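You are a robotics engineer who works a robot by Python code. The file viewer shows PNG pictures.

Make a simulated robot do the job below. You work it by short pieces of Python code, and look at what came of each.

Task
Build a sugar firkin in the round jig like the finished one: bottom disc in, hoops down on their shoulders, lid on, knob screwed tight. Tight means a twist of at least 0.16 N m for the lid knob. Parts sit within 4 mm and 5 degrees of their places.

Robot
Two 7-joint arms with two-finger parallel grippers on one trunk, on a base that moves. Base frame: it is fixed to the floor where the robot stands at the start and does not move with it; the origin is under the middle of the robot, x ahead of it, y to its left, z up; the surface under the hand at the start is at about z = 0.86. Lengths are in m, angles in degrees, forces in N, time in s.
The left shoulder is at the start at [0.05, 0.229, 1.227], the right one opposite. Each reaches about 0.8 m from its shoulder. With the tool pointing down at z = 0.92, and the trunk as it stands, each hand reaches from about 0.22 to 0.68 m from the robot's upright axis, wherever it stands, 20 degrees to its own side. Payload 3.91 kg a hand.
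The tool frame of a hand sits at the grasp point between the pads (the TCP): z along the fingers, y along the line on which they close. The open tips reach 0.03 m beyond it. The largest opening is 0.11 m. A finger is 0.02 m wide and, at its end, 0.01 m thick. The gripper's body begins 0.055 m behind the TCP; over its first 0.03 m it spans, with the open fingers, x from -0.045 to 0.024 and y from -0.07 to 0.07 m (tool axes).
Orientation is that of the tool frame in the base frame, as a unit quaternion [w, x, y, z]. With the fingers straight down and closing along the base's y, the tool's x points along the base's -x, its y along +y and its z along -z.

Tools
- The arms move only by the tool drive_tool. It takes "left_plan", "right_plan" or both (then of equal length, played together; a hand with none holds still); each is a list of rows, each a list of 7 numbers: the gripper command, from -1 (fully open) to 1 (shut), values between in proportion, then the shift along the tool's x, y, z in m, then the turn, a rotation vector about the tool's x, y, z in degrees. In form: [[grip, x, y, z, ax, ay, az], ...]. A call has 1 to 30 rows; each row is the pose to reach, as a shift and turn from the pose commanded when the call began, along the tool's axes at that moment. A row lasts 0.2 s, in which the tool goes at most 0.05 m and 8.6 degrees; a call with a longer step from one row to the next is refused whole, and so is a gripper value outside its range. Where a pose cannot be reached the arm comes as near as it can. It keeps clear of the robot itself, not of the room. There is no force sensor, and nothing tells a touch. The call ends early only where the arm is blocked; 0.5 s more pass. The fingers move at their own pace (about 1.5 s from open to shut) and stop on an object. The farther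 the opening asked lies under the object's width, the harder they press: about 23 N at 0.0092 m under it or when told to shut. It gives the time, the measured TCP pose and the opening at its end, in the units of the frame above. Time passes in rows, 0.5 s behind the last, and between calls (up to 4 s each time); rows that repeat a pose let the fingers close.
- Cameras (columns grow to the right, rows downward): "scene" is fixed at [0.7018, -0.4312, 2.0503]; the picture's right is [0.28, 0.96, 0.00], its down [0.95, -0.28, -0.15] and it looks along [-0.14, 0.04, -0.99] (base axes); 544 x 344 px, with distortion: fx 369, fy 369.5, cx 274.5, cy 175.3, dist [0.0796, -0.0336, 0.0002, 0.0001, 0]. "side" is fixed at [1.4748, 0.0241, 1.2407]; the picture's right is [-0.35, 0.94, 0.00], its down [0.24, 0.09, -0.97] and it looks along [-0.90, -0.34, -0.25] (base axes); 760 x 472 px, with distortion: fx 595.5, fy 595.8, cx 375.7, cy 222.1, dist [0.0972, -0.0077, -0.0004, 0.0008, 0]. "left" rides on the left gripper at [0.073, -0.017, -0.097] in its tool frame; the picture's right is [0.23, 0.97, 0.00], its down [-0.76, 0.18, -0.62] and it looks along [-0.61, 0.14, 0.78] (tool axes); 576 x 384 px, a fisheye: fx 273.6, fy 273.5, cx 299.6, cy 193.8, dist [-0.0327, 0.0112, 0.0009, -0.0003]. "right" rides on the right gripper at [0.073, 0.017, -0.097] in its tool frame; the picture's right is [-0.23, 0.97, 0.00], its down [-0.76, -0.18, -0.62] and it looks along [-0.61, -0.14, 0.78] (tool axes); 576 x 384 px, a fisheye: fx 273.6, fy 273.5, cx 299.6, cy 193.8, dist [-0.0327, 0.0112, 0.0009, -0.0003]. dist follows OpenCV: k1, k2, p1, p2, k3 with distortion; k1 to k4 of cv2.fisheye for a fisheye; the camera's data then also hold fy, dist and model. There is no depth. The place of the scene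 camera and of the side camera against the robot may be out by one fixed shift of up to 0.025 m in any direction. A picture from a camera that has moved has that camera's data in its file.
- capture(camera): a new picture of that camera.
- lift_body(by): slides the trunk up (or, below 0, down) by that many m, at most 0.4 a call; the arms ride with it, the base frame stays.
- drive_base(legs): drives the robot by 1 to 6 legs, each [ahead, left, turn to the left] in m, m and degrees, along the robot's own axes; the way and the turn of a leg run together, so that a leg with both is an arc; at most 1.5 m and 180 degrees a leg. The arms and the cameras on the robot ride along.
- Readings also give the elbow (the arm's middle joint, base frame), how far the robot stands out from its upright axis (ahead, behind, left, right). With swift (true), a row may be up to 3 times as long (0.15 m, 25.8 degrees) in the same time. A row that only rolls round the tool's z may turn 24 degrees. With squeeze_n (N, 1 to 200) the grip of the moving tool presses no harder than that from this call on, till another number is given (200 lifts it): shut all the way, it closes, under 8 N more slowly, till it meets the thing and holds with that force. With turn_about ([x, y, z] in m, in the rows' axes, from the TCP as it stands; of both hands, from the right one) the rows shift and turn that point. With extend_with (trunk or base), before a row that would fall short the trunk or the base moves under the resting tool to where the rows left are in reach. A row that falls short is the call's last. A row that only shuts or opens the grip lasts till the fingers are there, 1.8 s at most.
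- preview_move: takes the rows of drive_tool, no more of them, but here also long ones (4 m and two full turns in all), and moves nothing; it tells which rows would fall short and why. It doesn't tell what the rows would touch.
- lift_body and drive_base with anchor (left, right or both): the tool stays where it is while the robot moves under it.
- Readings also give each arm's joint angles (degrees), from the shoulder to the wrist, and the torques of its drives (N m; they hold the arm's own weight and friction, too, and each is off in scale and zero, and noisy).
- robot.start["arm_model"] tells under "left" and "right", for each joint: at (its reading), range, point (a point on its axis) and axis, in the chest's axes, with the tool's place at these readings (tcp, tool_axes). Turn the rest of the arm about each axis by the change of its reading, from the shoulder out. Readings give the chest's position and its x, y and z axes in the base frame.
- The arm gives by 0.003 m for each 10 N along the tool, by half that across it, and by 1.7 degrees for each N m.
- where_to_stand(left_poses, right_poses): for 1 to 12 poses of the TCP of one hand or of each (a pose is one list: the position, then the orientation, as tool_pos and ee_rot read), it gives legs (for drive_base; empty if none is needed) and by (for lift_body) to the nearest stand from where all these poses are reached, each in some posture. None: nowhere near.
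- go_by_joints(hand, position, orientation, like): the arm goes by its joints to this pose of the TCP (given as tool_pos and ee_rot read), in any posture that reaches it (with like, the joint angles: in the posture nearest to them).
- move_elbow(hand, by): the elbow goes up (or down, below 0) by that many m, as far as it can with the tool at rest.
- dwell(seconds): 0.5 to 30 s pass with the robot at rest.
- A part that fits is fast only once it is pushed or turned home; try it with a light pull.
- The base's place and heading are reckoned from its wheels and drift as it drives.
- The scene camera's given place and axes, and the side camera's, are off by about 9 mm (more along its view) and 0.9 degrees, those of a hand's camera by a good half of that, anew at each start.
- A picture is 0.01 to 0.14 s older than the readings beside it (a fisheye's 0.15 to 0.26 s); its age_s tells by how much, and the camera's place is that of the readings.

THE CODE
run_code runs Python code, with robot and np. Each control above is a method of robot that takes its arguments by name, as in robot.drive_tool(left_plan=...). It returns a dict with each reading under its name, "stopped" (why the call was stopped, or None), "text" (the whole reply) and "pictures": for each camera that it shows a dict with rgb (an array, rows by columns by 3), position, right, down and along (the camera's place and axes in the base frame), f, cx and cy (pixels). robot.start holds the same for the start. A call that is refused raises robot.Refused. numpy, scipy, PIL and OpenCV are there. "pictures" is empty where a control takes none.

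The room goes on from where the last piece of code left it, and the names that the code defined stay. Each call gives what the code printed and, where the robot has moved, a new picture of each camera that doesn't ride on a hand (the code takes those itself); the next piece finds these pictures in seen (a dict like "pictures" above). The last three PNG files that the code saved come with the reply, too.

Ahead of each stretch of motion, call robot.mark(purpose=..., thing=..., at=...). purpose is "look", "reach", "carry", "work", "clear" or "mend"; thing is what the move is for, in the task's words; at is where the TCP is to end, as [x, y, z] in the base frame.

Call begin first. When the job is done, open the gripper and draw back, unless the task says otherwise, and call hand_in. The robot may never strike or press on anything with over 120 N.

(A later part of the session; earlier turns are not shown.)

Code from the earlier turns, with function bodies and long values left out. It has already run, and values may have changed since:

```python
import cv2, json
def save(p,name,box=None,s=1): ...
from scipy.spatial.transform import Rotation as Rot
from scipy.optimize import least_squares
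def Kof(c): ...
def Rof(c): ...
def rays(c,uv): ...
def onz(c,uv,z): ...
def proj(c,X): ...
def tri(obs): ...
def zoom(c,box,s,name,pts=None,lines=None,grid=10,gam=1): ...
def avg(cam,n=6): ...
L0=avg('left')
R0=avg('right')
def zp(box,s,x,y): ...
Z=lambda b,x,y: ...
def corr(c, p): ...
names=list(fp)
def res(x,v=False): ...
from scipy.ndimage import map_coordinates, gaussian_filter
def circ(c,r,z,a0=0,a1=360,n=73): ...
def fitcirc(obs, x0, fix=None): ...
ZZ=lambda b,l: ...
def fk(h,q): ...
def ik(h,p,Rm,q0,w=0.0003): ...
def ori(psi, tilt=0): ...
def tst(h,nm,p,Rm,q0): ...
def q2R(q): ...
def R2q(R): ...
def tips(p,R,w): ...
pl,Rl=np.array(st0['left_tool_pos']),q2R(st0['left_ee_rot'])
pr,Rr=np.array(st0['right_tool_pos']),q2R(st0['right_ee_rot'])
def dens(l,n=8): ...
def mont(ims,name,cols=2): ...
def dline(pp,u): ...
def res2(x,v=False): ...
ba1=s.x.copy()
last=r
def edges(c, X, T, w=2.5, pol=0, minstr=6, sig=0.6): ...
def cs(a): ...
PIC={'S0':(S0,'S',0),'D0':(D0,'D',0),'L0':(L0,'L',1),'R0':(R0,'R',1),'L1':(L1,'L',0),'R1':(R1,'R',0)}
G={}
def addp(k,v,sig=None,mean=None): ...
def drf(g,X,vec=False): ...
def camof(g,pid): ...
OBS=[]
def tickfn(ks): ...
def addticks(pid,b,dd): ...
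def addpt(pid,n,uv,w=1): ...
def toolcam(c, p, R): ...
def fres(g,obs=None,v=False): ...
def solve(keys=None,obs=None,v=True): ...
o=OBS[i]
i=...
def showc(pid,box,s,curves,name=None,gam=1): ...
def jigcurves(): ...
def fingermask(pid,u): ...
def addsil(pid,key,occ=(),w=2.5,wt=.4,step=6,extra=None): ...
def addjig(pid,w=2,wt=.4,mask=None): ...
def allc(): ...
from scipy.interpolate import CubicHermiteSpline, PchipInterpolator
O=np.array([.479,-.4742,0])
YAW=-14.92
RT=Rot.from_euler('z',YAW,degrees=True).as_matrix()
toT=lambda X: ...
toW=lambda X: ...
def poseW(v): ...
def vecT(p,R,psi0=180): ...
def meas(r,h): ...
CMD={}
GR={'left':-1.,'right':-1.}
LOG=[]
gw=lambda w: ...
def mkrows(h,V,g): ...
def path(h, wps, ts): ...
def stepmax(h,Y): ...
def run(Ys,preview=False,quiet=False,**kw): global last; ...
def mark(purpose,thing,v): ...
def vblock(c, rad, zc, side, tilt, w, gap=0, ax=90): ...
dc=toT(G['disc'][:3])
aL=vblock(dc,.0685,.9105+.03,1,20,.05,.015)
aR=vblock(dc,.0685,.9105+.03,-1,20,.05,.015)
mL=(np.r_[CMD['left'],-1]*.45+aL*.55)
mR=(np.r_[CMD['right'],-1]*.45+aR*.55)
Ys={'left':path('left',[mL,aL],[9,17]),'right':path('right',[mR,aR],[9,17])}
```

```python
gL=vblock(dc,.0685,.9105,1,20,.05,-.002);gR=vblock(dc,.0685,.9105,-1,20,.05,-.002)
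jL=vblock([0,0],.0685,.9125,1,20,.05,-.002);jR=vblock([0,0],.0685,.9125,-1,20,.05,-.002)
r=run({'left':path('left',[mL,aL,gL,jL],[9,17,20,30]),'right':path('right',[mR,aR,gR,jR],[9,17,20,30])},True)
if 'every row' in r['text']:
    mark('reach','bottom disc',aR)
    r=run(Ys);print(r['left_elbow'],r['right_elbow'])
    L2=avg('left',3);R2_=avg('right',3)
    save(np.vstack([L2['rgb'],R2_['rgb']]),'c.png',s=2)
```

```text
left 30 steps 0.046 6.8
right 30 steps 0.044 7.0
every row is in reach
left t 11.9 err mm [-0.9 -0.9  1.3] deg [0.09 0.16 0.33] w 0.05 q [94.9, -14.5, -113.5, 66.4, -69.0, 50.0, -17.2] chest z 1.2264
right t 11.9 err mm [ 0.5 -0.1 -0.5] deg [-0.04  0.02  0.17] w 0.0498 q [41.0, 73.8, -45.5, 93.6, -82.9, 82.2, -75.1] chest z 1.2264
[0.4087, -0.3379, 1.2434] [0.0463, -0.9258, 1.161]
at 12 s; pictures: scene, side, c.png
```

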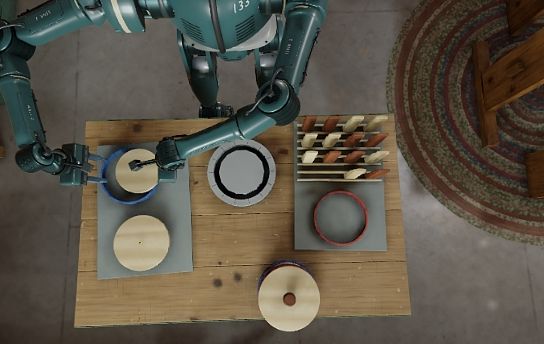

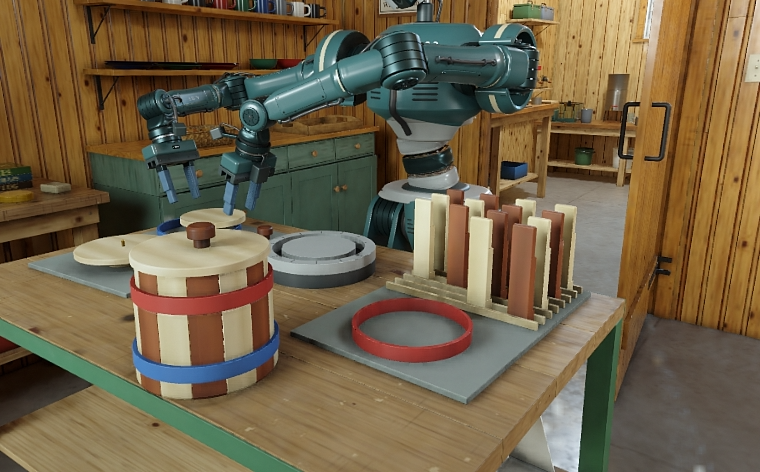

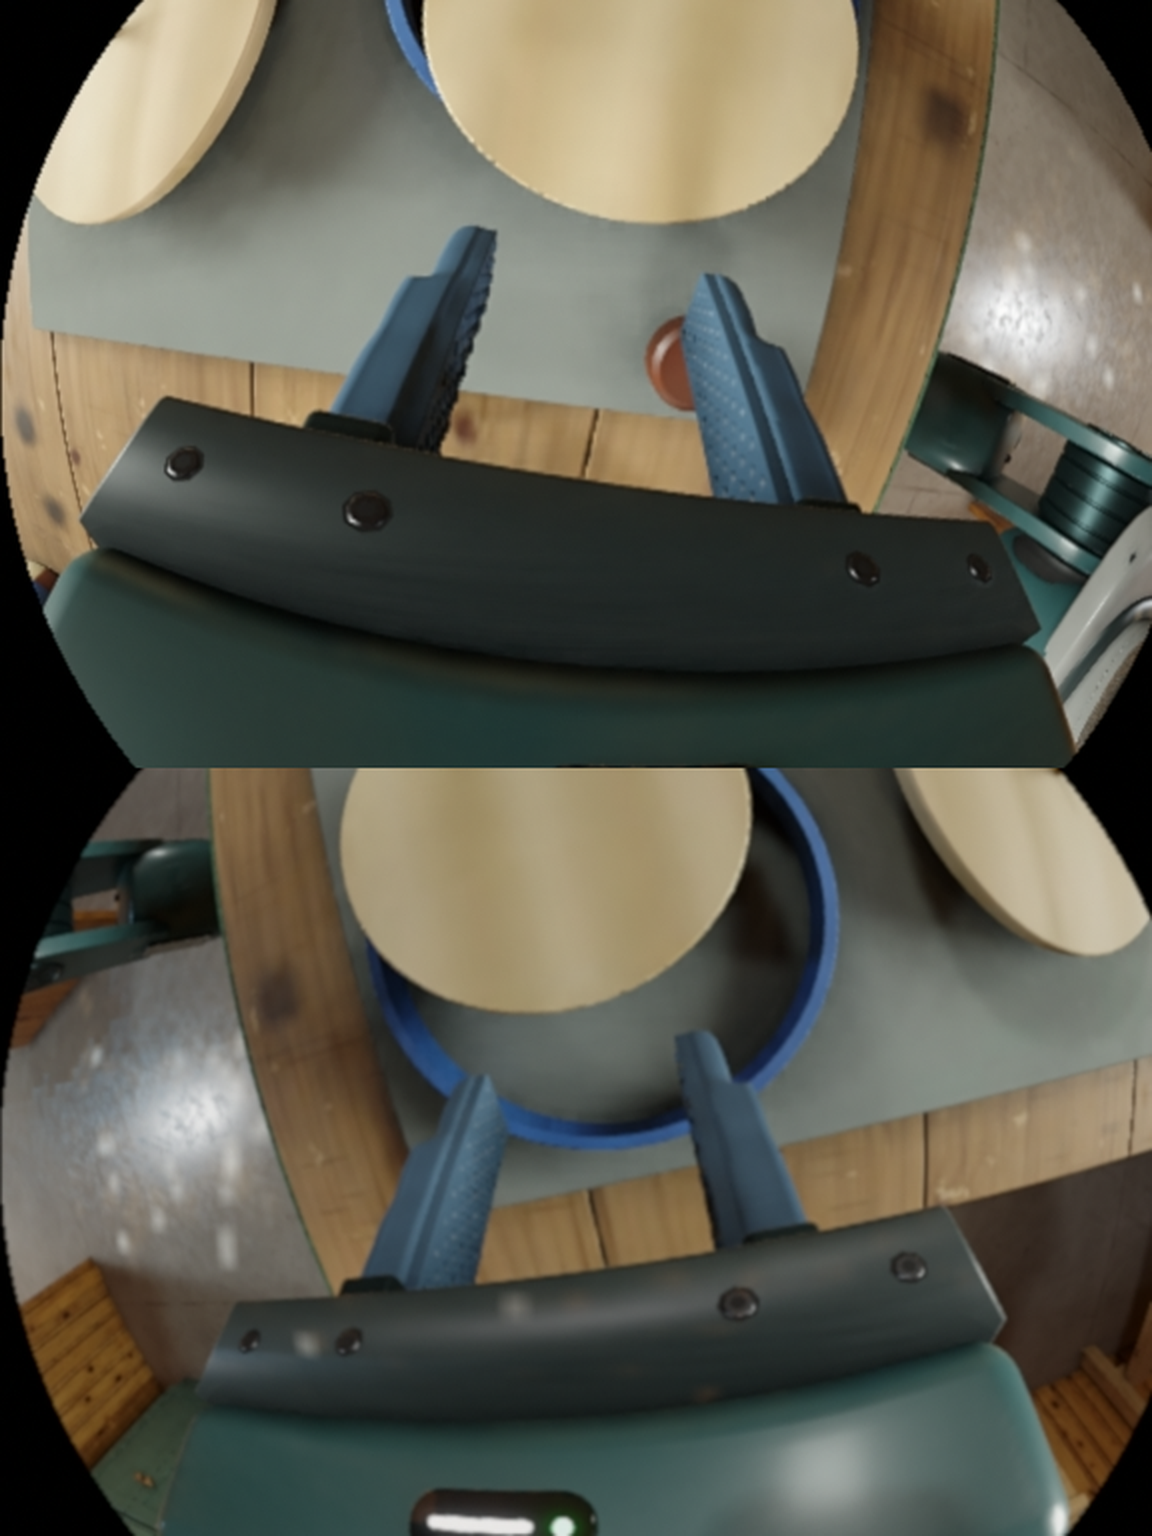

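```python
def addpic(pid,c,k): PIC[pid]=(c,k,0);addp('n'+pid,np.zeros(6),[.0006]*3+[.0015]*3)
addpic('L2',L2,'L');addpic('R2',R2_,'R')
_fm=fingermask
def fingermask(pid,u): return _fm(pid,u) if pid[1:] in('0','1') else np.ones(len(u),bool)
for it in range(2):
    OBS[:]=[o for o in OBS if o[0] not in('L2','R2')]
    addsil('L2','disc',w=3,step=4);addsil('R2','disc',w=3,step=4);addsil('L2','lid',w=3,step=4,extra=lambda u:u[:,0]>25);addsil('R2','lid',w=3,step=4,extra=lambda u:u[:,0]<565)
    solve([k for k in G if k not in('blue','red')],v=False)
fres(G,[o for o in OBS if o[0] in('L2','R2')],True)
for k in['L','R','drift','fing','jig','jigr','disc','lid','nL2','nR2']:print(k,G[k])
addp('blue',[.3865,-.8135,.8895,.0905,.021],[.01,.01,.01,.005,.004])
def tcurves(r,h):
    return [dens(l) for l in tips(np.array(r[h+'_tool_pos']),q2R(r[h+'_ee_rot']),r[h+'_width']+.0028)]
showc('L2',(0,0,440,230),4,allc()+tcurves(last,'left'),'a.png');showc('R2',(150,0,576,230),4,allc()+tcurves(last,'right'),'b.png')
```

```text
L2 disc 48 mean -0.00 rms 0.22
R2 disc 52 mean 0.08 rms 0.35
L2 lid 27 mean 0.00 rms 0.55
R2 lid 23 mean -0.05 rms 0.72
L [ 0.0004  0.0038  0.0075 -0.0086  0.0002  0.0043]
R [ 0.0041  0.0005 -0.0051  0.0024 -0.0004 -0.0089]
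drift [0.0011 0.0007 0.0007]
fing [0.0098 0.0565 0.0301]
jig [ 0.4785 -0.4735  0.9057  0.751 ]
jigr [0.0967 0.1085 0.0698]
disc [ 0.3871 -0.7782  0.9159  0.0686  0.0128]
lid [ 0.6019 -0.8235  0.9024  0.0821  0.0112]
nL2 [ 0.0001 -0.0002 -0.0006  0.0005 -0.0003  0.0002]
nR2 [-0.0001 -0.0003  0.0005  0.0001  0.0004  0.0002]
at 12 s; pictures: a.png, b.png
```

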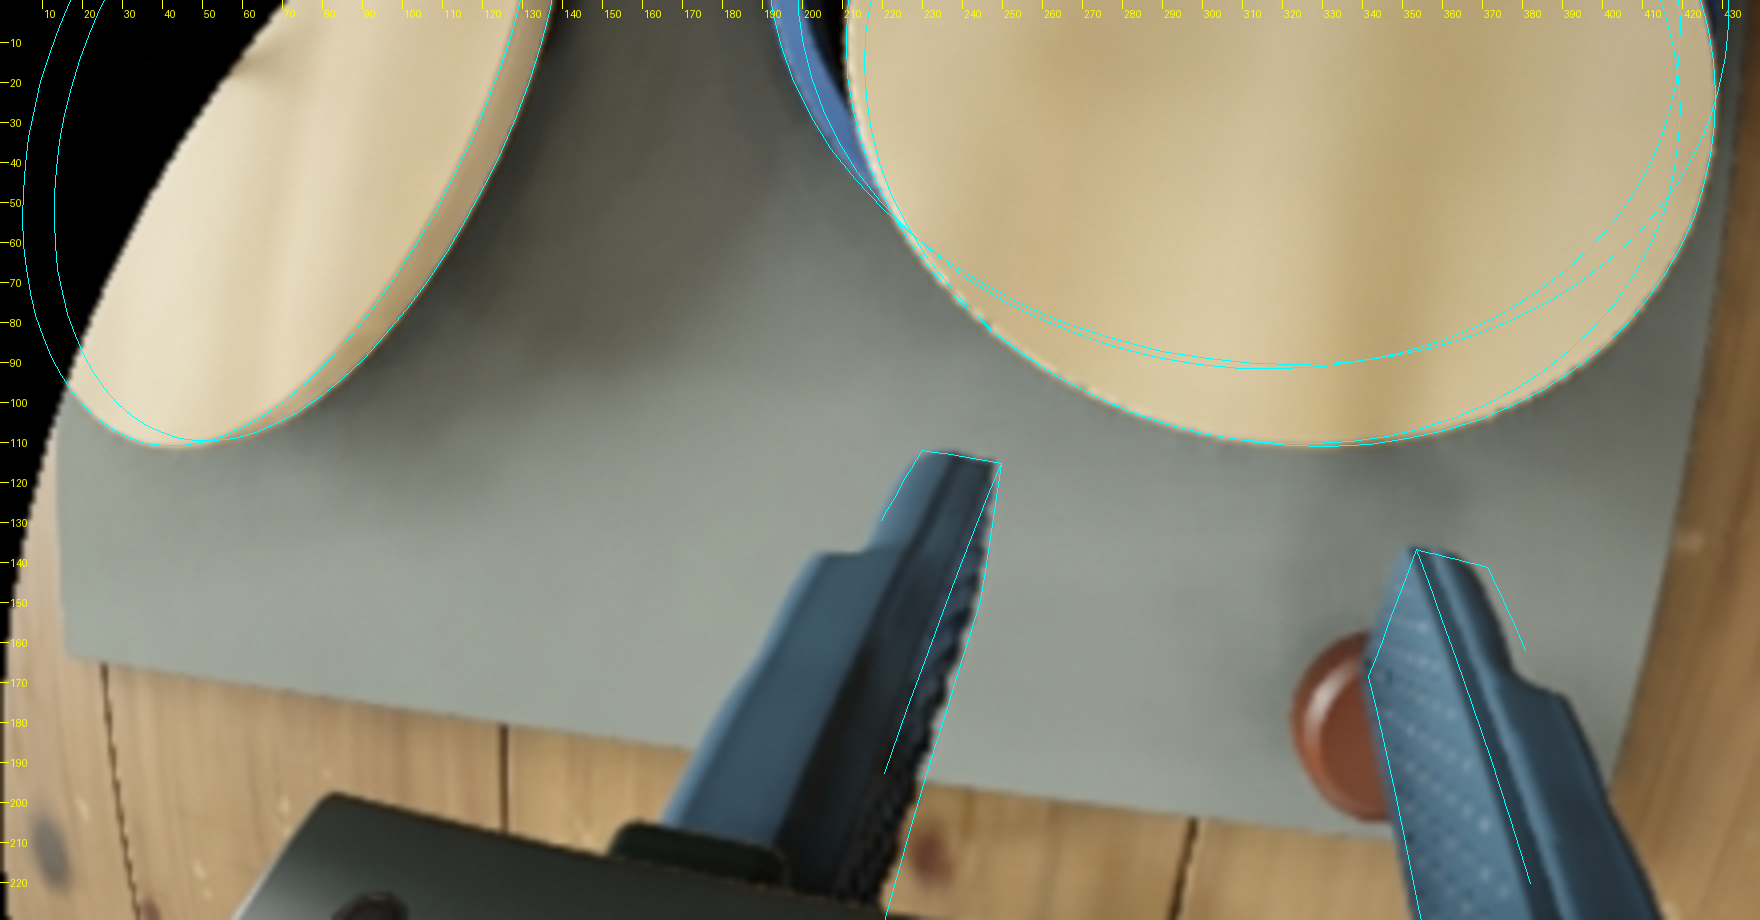

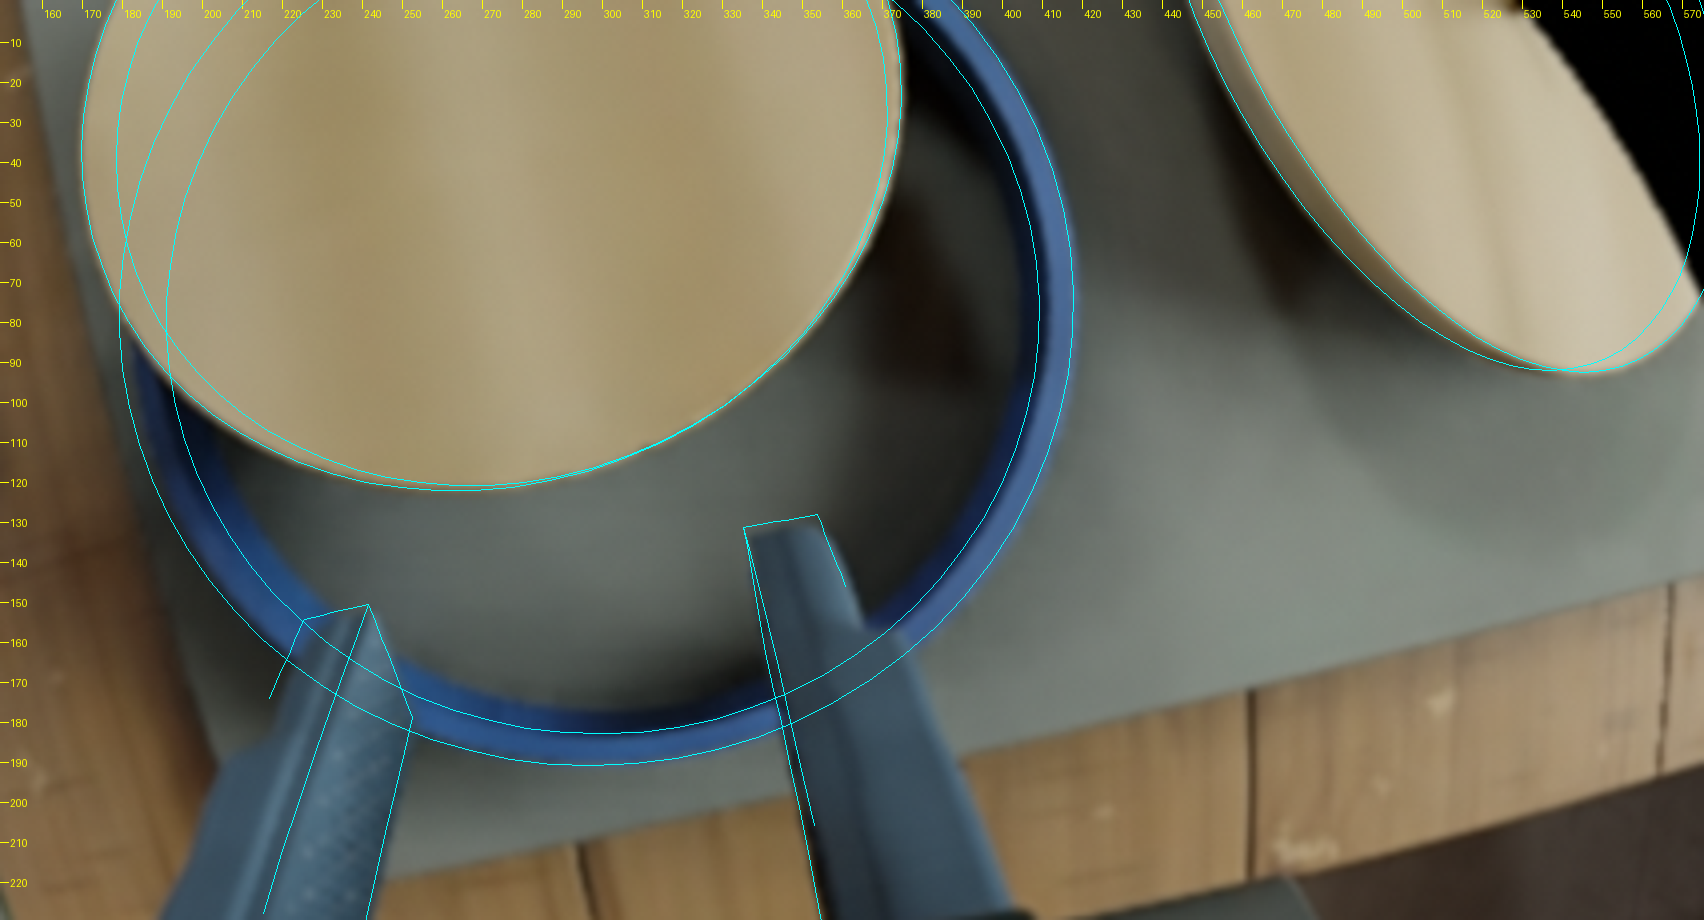

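```python
dc=toT(G['disc'][:3]);print(dc)
BI={'left':np.array([-.0006,-.0005,.001,0,0,0,0]),'right':np.array([.0002,0,-.0002,0,0,0,0])}
def both(c,rad,zc,tilt,w,gap): return {h:vblock(c,rad,zc,s,tilt,w,gap)-BI[h] for h,s in(('left',1),('right',-1))}
def bpath(ws,ts): return {h:path(h,[w[h] for w in ws],ts) for h in('left','right')}
w1=both(dc,.0686,.9108,20,.05,.005);w2=both(dc,.0686,.9105,20,.05,-.0028)
mark('reach','bottom disc',w2['right'])
r=run(bpath([w1,w2],[4,7]))
def look(n=2,name='c.png',hs=('left','right'),box=(0,0,576,270),s=2):
    o=[avg(h,n) for h in hs];save(np.vstack([c['rgb'][box[1]:box[3],box[0]:box[2]] for c in o]),name,s=s);return o
L3,R3=look()
```

```text
[-0.0105 -0.3174  0.9159]
left t 13.6 err mm [ 0.2  2.5 -0.9] deg [ 0.03 -0.33  0.27] w 0.0504 q [90.0, -18.4, -115.1, 59.5, -69.8, 49.8, -19.7] chest z 1.2264
right t 13.6 err mm [ 1.4 -2.6  1.7] deg [-0.09 -0.54  0.02] w 0.0506 q [38.8, 71.7, -47.0, 94.4, -86.0, 78.6, -73.3] chest z 1.2264
at 14 s; pictures: scene, side, c.png
```

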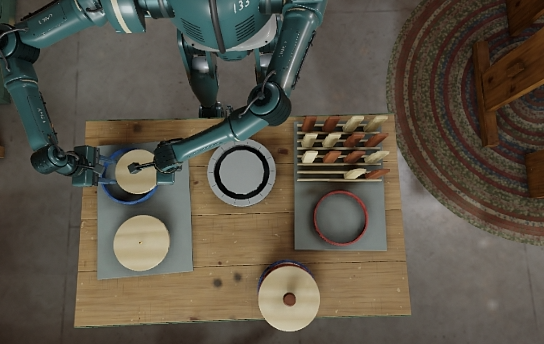

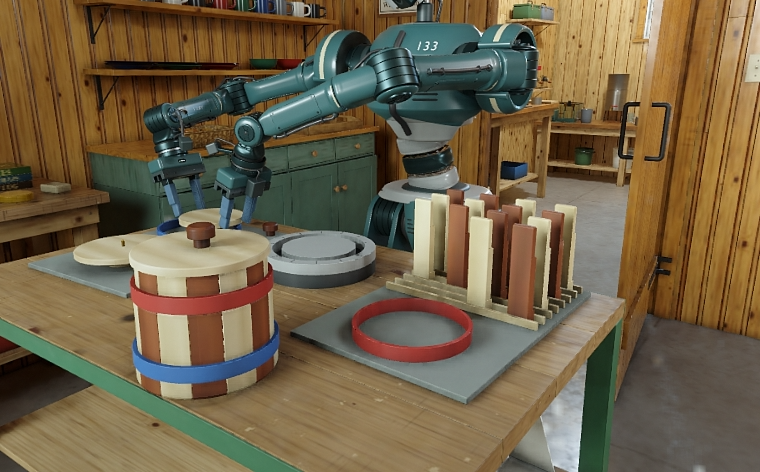

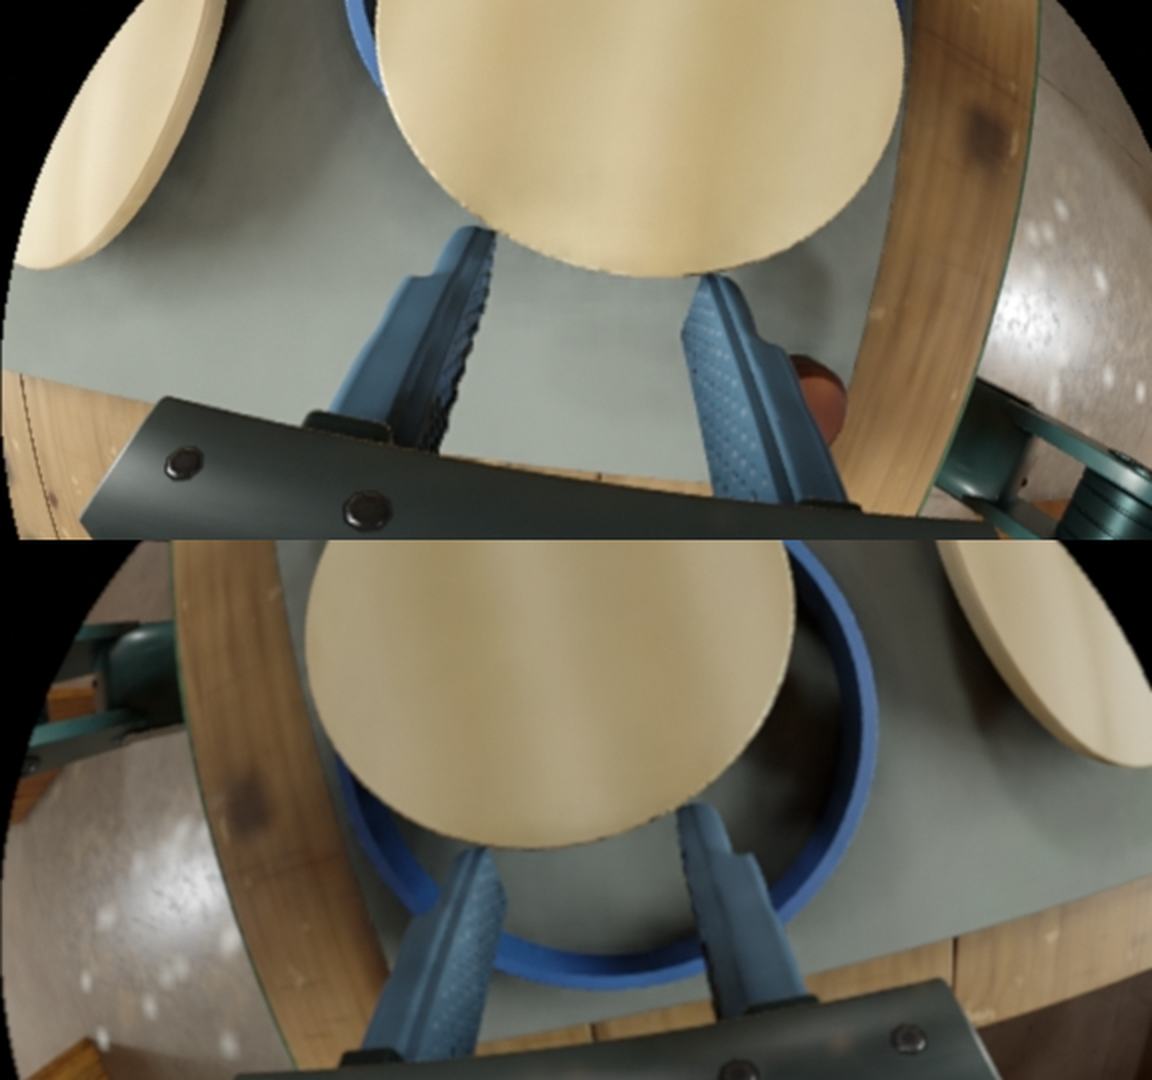

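```python
jc=toT(G['jig'][:3]);print(jc)
ws=[both(dc*.97,.0686,.932,20,.05,-.0028),both(dc*.5,.0686,.945,20,.05,-.0028),both(jc+dc*.03,.0686,.932,20,.05,-.0028),both(jc,.0686,.9185,20,.05,-.0028)]
mark('carry','bottom disc',ws[-1]['right'])
r=run(bpath(ws,[4,11,18,22]));print(r['left_elbow'])
L4,R4=look()
```

```text
[-0.0007  0.0006  0.9057]
left t 18.4 err mm [-0.5 -1.4 -1.9] deg [ 0.34  0.14 -0.13] w 0.0501 q [100.1, 34.7, -122.8, 101.7, -73.7, 44.7, -35.4] chest z 1.225
right t 18.4 err mm [ 2.4 -1.   1.1] deg [ 0.11 -0.07  0.21] w 0.0499 q [52.8, 30.8, -60.7, 101.9, -110.1, 85.5, -28.4] chest z 1.225
[0.4389, -0.077, 1.2581]
at 18 s; pictures: scene, side, c.png
```

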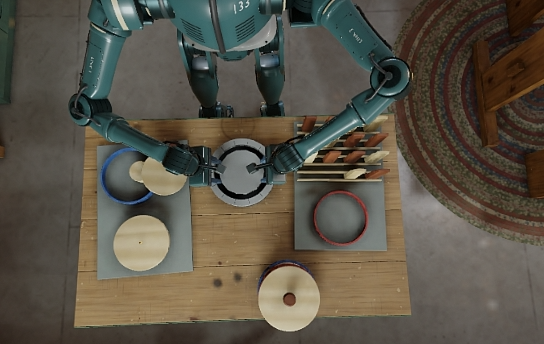

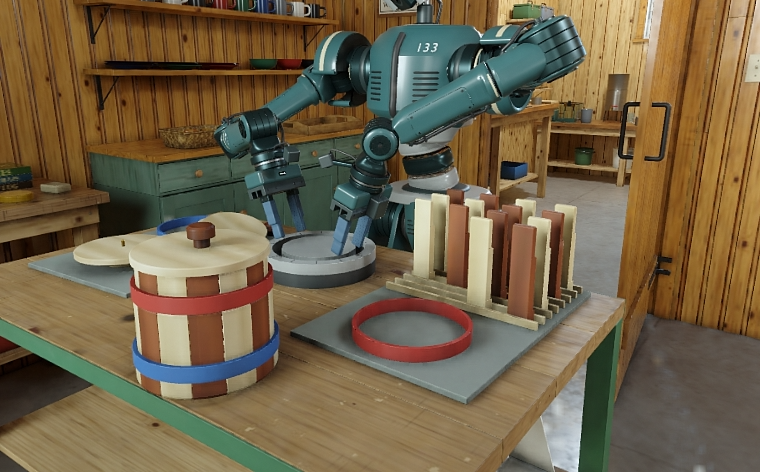

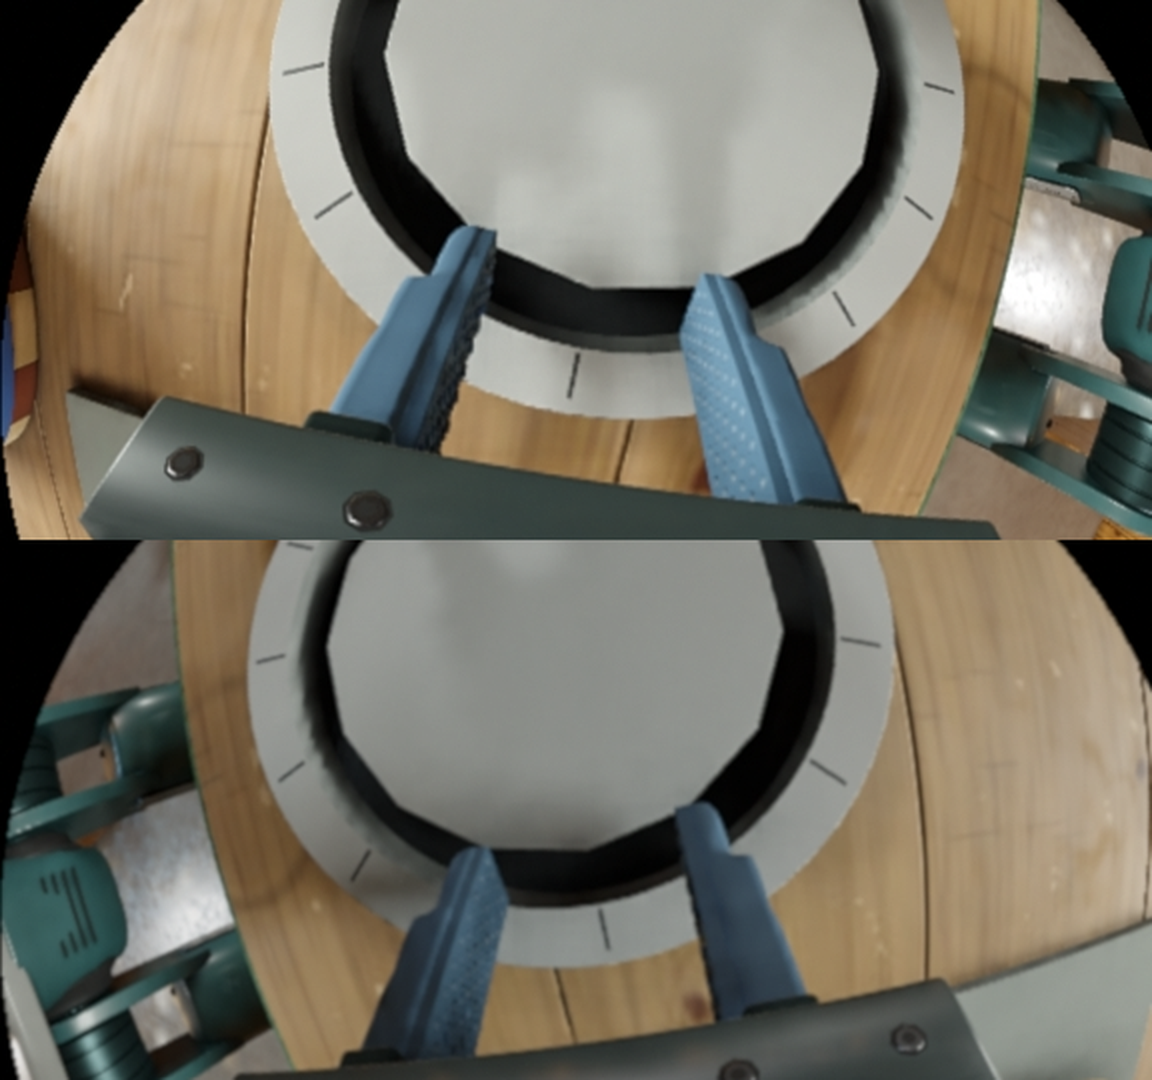

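```python
S4=avg('scene');D4=avg('side')
addpic('L4',L4,'L');addpic('R4',R4,'R');PIC['S4']=(S4,'S',0);PIC['D4']=(D4,'D',0)
showc('S4',(90,130,220,220),12,[circ(G['knob'],.017,G['knob'][2])],'a.png')
showc('D4',(140,180,390,300),7,[circ(G['knob'],.017,G['knob'][2])],'b.png')
save(np.vstack([L4['rgb'],R4['rgb']]),'c.png',s=1.5)
print(last['text'])
```

```text
time_s: 18.4
left_tool_pos: [0.4991, -0.3967, 0.9404]
left_ee_rot: [-0.139, -0.602, 0.779, -0.106]
left_width: 0.0501
left_joint angles: [100.1, 34.7, -122.8, 101.7, -73.7, 44.7, -35.4]
left_joint torques: [13.36, 0.18, 5.95, -0.05, 0.19, -0.2, -0.12]
left_elbow: [0.4389, -0.077, 1.2581]
right_tool_pos: [0.4597, -0.5526, 0.9446]
right_ee_rot: [-0.107, 0.78, 0.601, 0.136]
right_width: 0.0499
right_joint angles: [52.8, 30.8, -60.7, 101.9, -110.1, 85.5, -28.4]
right_joint torques: [13.01, 1.23, 7.47, 3.54, 0.24, -0.26, -0.03]
right_elbow: [0.2275, -0.815, 1.0634]
left joints allow a turn about the tool's z of: [140.0, -220.0]
right joints allow a turn about the tool's z of: [220.0, -140.0]
trunk travel left (down, up): [-0.447, 0.056]
robot x, y, heading: [0.0423, -0.3901, -13.1]
stands out: [0.503, 0.295, 0.463, 0.442]
chest position: [0.0452, -0.3889, 1.225]
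chest axes: [[0.9729, -0.231, -0.0001], [0.231, 0.9729, 0.0001], [0.0001, -0.0001, 1.0]]
at 18 s; pictures: a.png, b.png, c.png
```

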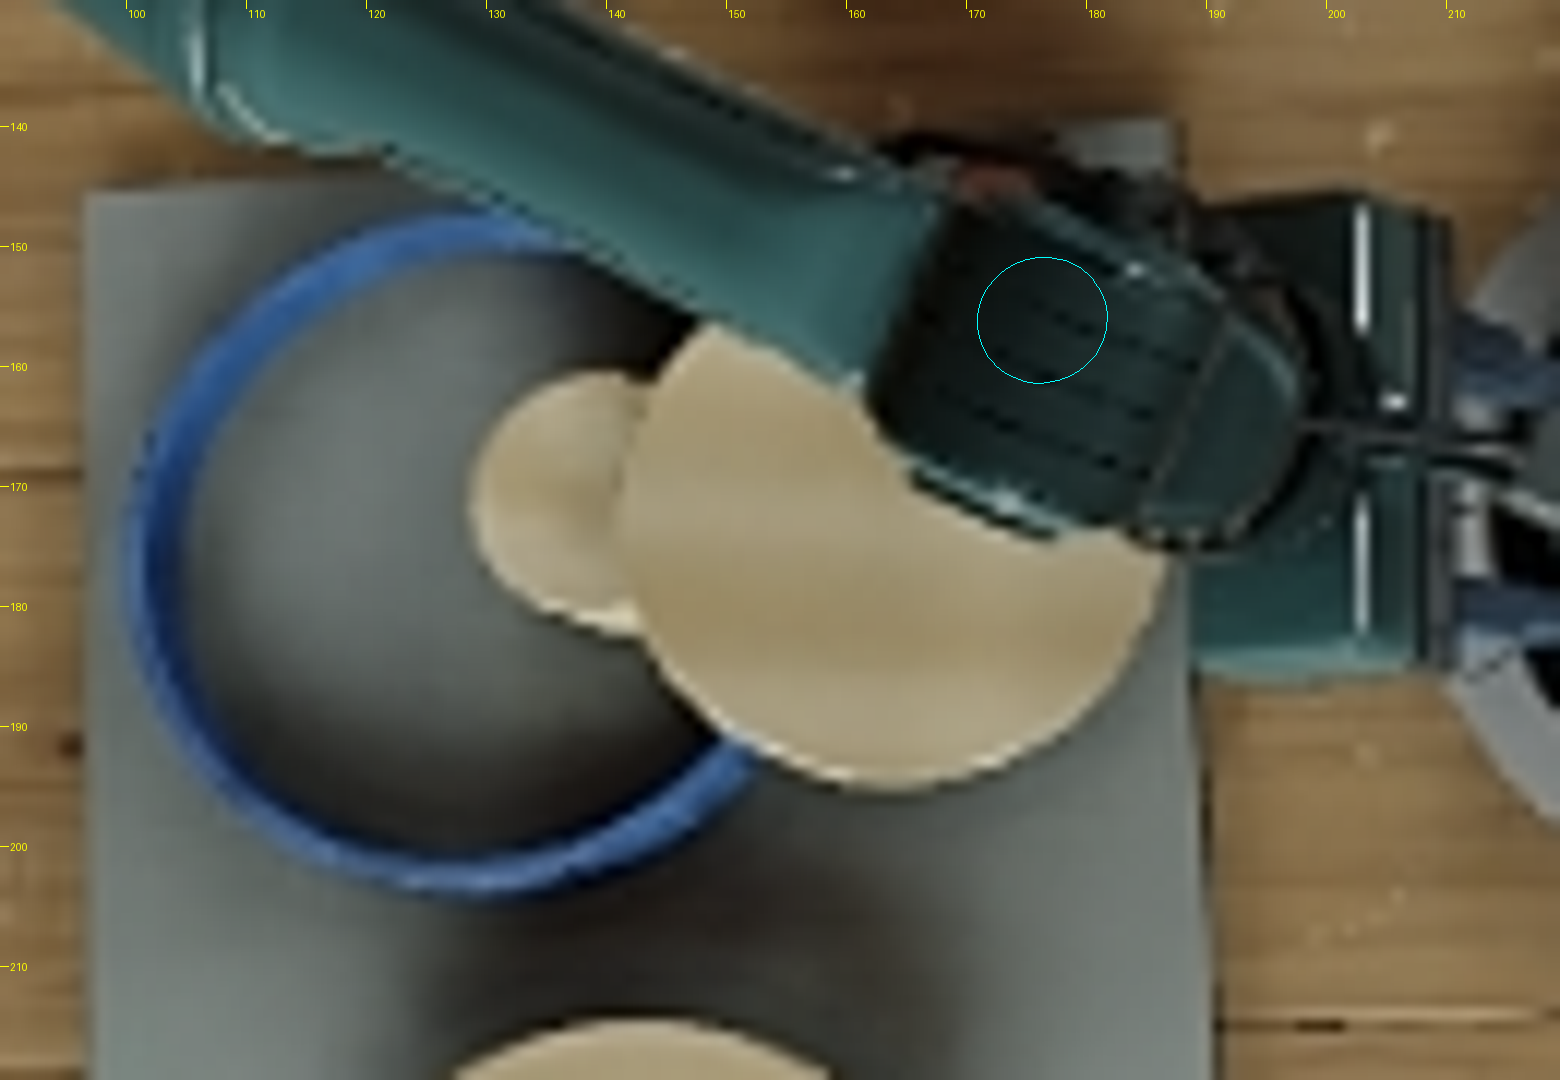

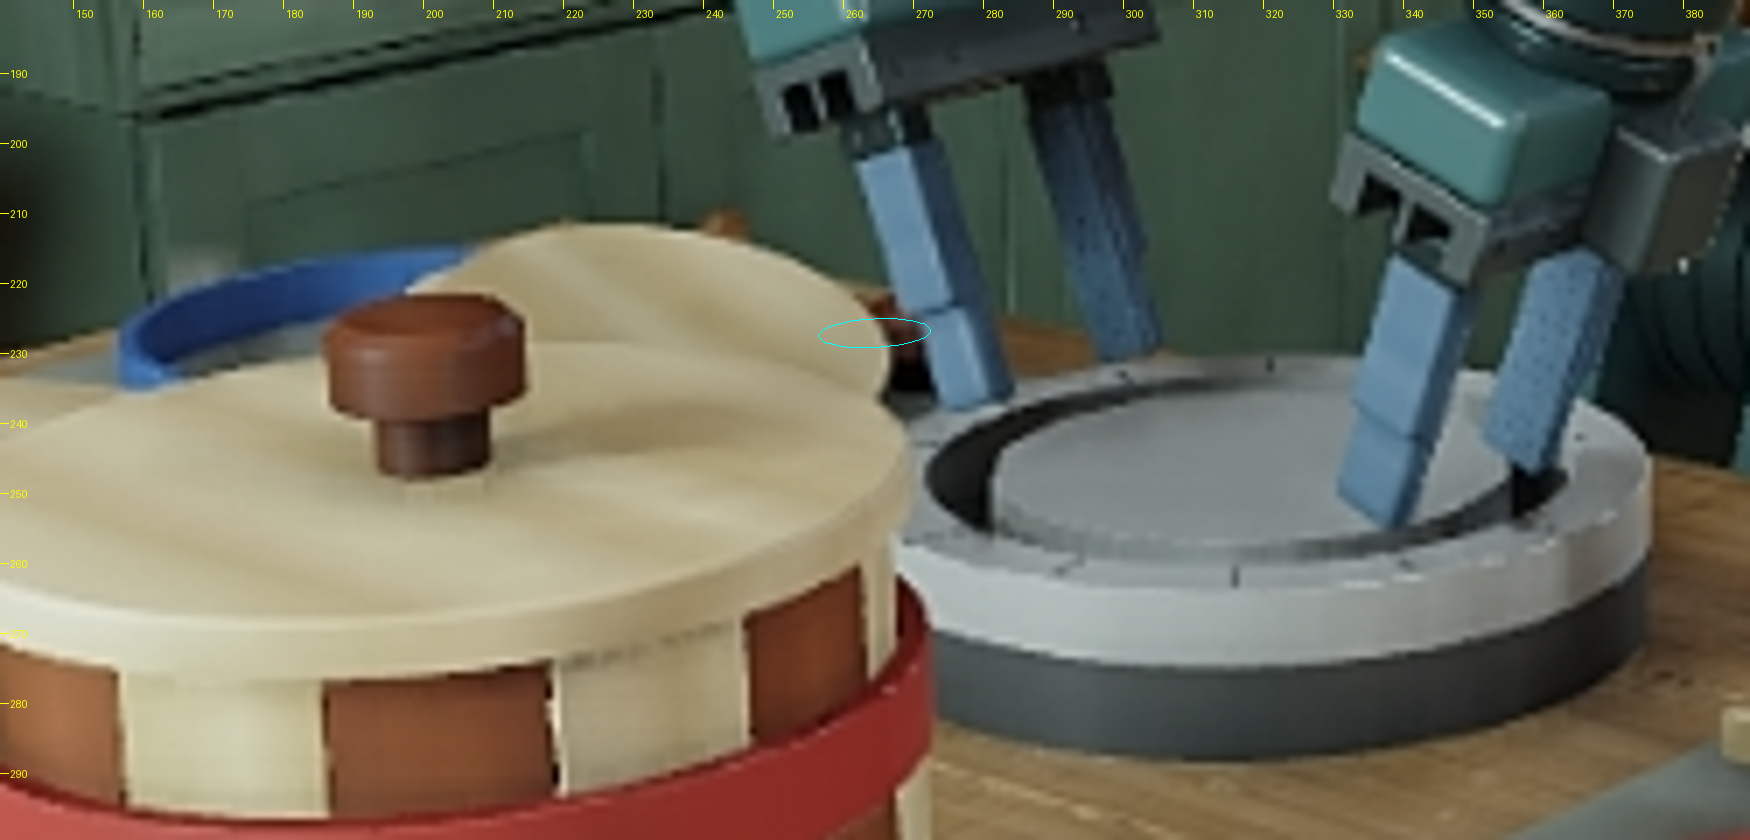

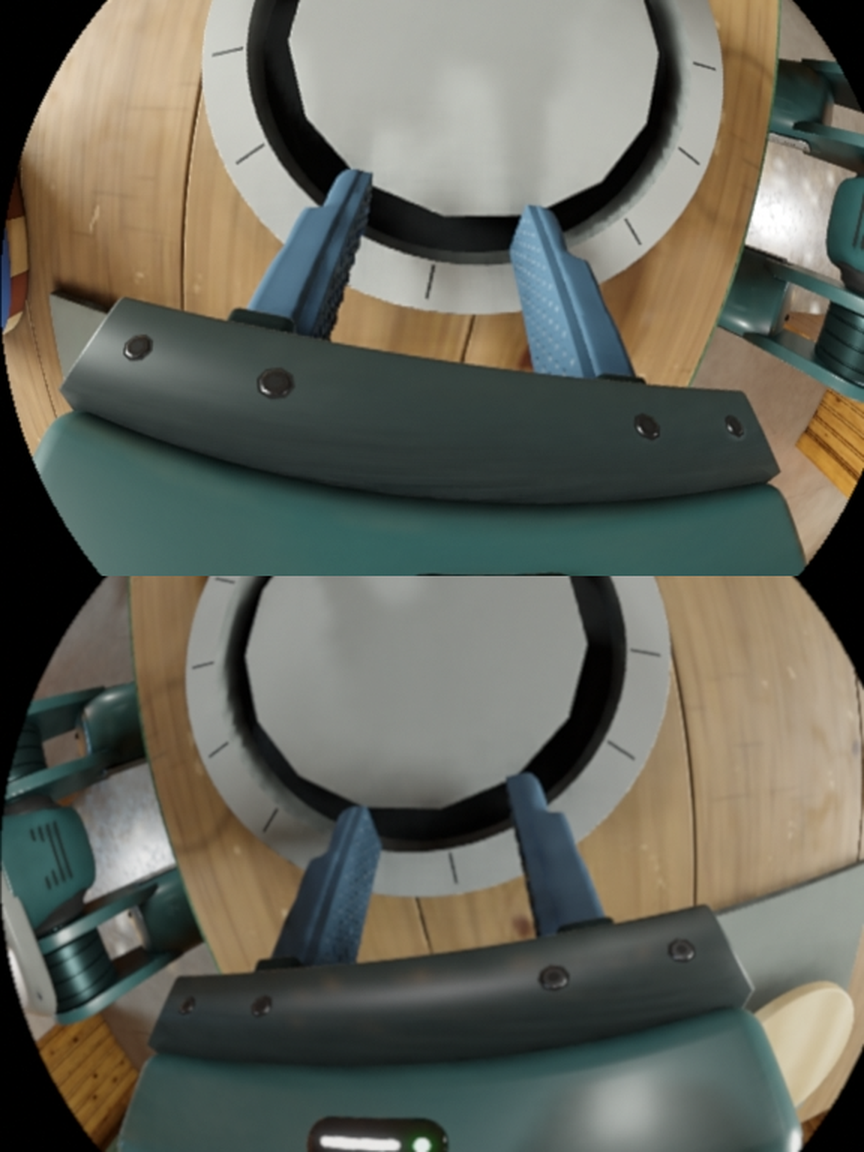

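```python
def handmask(pid,u,w):
    c=PIC[pid][0];k=PIC[pid][1];cc=corr(c,G[k]);p,R=toolof(c,k);ok=np.ones(len(u),bool)
    for sg in(-1,1):
        B=np.array([[x,sg*(w/2+y),z] for x in(-.012,.012) for y in(-.001,.018) for z in np.linspace(-.055,.032,6)])@R.T+p
        hull=cv2.convexHull(proj(cc,B).astype(np.float32));ok&=np.array([cv2.pointPolygonTest(hull,(float(a),float(b)),False)<0 for a,b in u])
    ok&=u[:,1]<(np.interp(u[:,0],[40,82,300,495,520],[250,194,236,256,300]) if k=='L' else np.interp(u[:,0],[95,118,300,475,505],[300,262,244,214,270]))
    ok&=np.hypot(u[:,0]-299.6,u[:,1]-193.8)<288
    return ok
MT={'L':toolcam(L0,pl,Rl),'R':toolcam(R0,pr,Rr)}
def toolof(c,k): return c['position']+Rof(c)@MT[k][0],Rof(c)@MT[k][1]
WID={'L2':.05,'R2':.05,'L4':.05,'R4':.05}
def fingermask(pid,u): return handmask(pid,u,WID[pid]) if pid in WID else _fm(pid,u)
addp('tickr',[.0966],[.002])
def addticklines(pid,wt=.6,ks=range(14),extra=None):
    c=camof(G,pid);k=np.repeat(np.array(list(ks)),3);rr=np.tile([.094,.097,.100],len(k)//3)
    fn=lambda g,k,rr:g['jig'][:3]+rr[:,None]*cs(g['jig'][3]*100+k*360/14)
    X=fn(G,k,rr);u=proj(c,X);t=proj(c,fn(G,k,rr+1e-4))-u;t/=np.linalg.norm(t,axis=1)[:,None];n=np.c_[t[:,1],-t[:,0]]
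    g=gaussian_filter(c['rgb'].mean(2),.6);ss=np.arange(-5,5.01,.125);q=u[:,None]+n[:,None]*ss[None,:,None]
    pf=map_coordinates(g,[q[...,1],q[...,0]],order=3,mode='nearest');sc=np.minimum(pf[:,:-32],pf[:,32:])-pf[:,16:-16];i=((pf[:,:-32]+pf[:,32:])/2-pf[:,16:-16]).argmax(1)
    ok=(sc[np.arange(len(i)),i]>10)&fingermask(pid,u)&(u[:,1]>3)&(u[:,0]>3)&(u[:,0]<572)
    if extra: ok&=extra(u,X)
    uv=u+n*ss[16:-16][i][:,None];OBS.append((pid,lambda g:fn(g,k[ok],rr[ok]),uv[ok],n[ok],wt,'tickl'))
def addring(pid,wt=.4,w=3,extra=None):
    c=camof(G,pid);a=np.arange(0,360,5.);o=G['jig'];X=o[:3]+G['jigr'][1]*cs(a);facing=((c['position']-X)[:,:2]*cs(a)[:,:2]).sum(1)>0
    fn=lambda g,a:g['jig'][:3]+g['jigr'][1]*cs(a)
    ok,uv,n=edges(c,X,cs(a+90),w);ok&=fingermask(pid,uv)&~facing
    if extra: ok&=extra(uv,X)
    OBS.append((pid,lambda g:fn(g,a[ok]),uv[ok],n[ok],wt,'ring'))
for it in range(2):
    OBS[:]=[o for o in OBS if o[0] not in('L4','R4')]
    for pid in('L4','R4'): addjig(pid,w=3.5);addticklines(pid);addring(pid)
    solve([k for k in G if k not in('blue','red','tickr')],v=False)
fres(G,[o for o in OBS if o[0] in('L4','R4')],True)
for k in['L','R','drift','fing','jig','jigr','disc','lid','nL2','nR2','nL4','nR4']:print(k,G[k])
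Sx,Dx=camof(G,'S0'),camof(G,'D0')
bS5=((90,130),12);bD6=((140,180),7)
us=ZZ(bS5,[(712,323),(660,385),(622,500),(650,640),(740,738),(890,792),(1040,750),(1130,650),(1165,565)]);ud=ZZ(bD6,[(410,290),(480,245),(600,223),(720,240),(820,282),(875,325)])
def dring(x,r=.0686,dz=0,n=721):
    nn=np.array([x[3],x[4],np.sqrt(1-x[3]**2-x[4]**2)]);e1=np.cross([0,1,0],nn);e1/=np.linalg.norm(e1);e2=np.cross(nn,e1);a=np.linspace(0,2*np.pi,n)
    return x[:3]+dz*nn+r*(np.outer(np.cos(a),e1)+np.outer(np.sin(a),e2))
def silres(c,x,uv):
    hull=cv2.convexHull(np.vstack([proj(c,dring(x,dz=d,n=181)) for d in(0,-.0122)]).astype(np.float32)*100)
    return [cv2.pointPolygonTest(hull,(float(a*100),float(b*100)),True)/100 for a,b in uv]
f=lambda x:np.r_[silres(Sx,x,us),silres(Dx,x,ud)]
s=least_squares(f,[.415,-.705,.90,.25,.15],diff_step=1e-3,x_scale=[.01,.01,.01,.1,.1]);print(s.x,s.fun);dx=s.x
print('T centre',toT(dx[:3]),'normal',np.array([dx[3],dx[4],np.sqrt(1-dx[3]**2-dx[4]**2)])@RT)
print('knob?',toT(onz(Sx,[Z(bS5,995,230)],.8965)),'stand',toT(onz(Sx,ZZ(bS5,[(468,500),(600,370),(630,637)]),.9035)))
showc('S4',(90,130,220,220),12,[dring(dx),dring(dx,dz=-.012)],'a.png')
showc('D4',(140,180,390,300),7,[dring(dx),dring(dx,dz=-.012)],'b.png')
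j=G['jig'];showc('L4',(120,0,500,230),4,jigcurves()+[circ(j,.086,j[2]-.004),circ(j,.089,j[2])],'c.png',gam=.6)
```

```text
L4 ped 21 mean -0.02 rms 0.17
L4 tickl 18 mean -0.08 rms 0.15
L4 ring 32 mean -0.00 rms 0.47
R4 ped 27 mean 0.01 rms 0.15
R4 tickl 18 mean -0.01 rms 0.14
R4 ring 35 mean 0.03 rms 0.38
L [ 0.0006  0.0042  0.0075 -0.0096 -0.0009  0.0061]
R [ 0.0043  0.0007 -0.0049  0.0027 -0.0015 -0.0079]
drift [ 0.0023  0.0008 -0.0003]
fing [0.0098 0.0564 0.0301]
jig [ 0.4796 -0.4736  0.9056  0.7503]
jigr [0.0967 0.1085 0.0698]
disc [ 0.3874 -0.7783  0.9158  0.0687  0.0127]
lid [ 0.6023 -0.824   0.9024  0.0822  0.0113]
nL2 [-0.0004 -0.0006 -0.0007  0.0009 -0.0007 -0.0001]
nR2 [ 0.     -0.0004  0.0002  0.0003  0.0006  0.0005]
nL4 [ 0.0015  0.0008 -0.0001 -0.0004  0.      0.0018]
nR4 [-0.      0.0001  0.0004 -0.0001 -0.0006 -0.0001]
[ 0.4174 -0.7059  0.9056  0.0541  0.2644] [-0.4076  0.1193  0.7013  0.884   0.9689  0.0982  0.1139  0.4816 -0.0376 -1.5808  0.4011 -0.3598 -0.1278  0.4196 -0.045 ]
T centre [ 0.0002 -0.2398  0.9056] normal [-0.0158  0.2694  0.9629]
knob? [[-0.0804 -0.2174  0.8965]] stand [[-0.0101 -0.3498  0.9035]
 [-0.0437 -0.3171  0.9035]
 [ 0.0271 -0.3076  0.9035]]
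at 18 s; pictures: a.png, b.png, c.png
```

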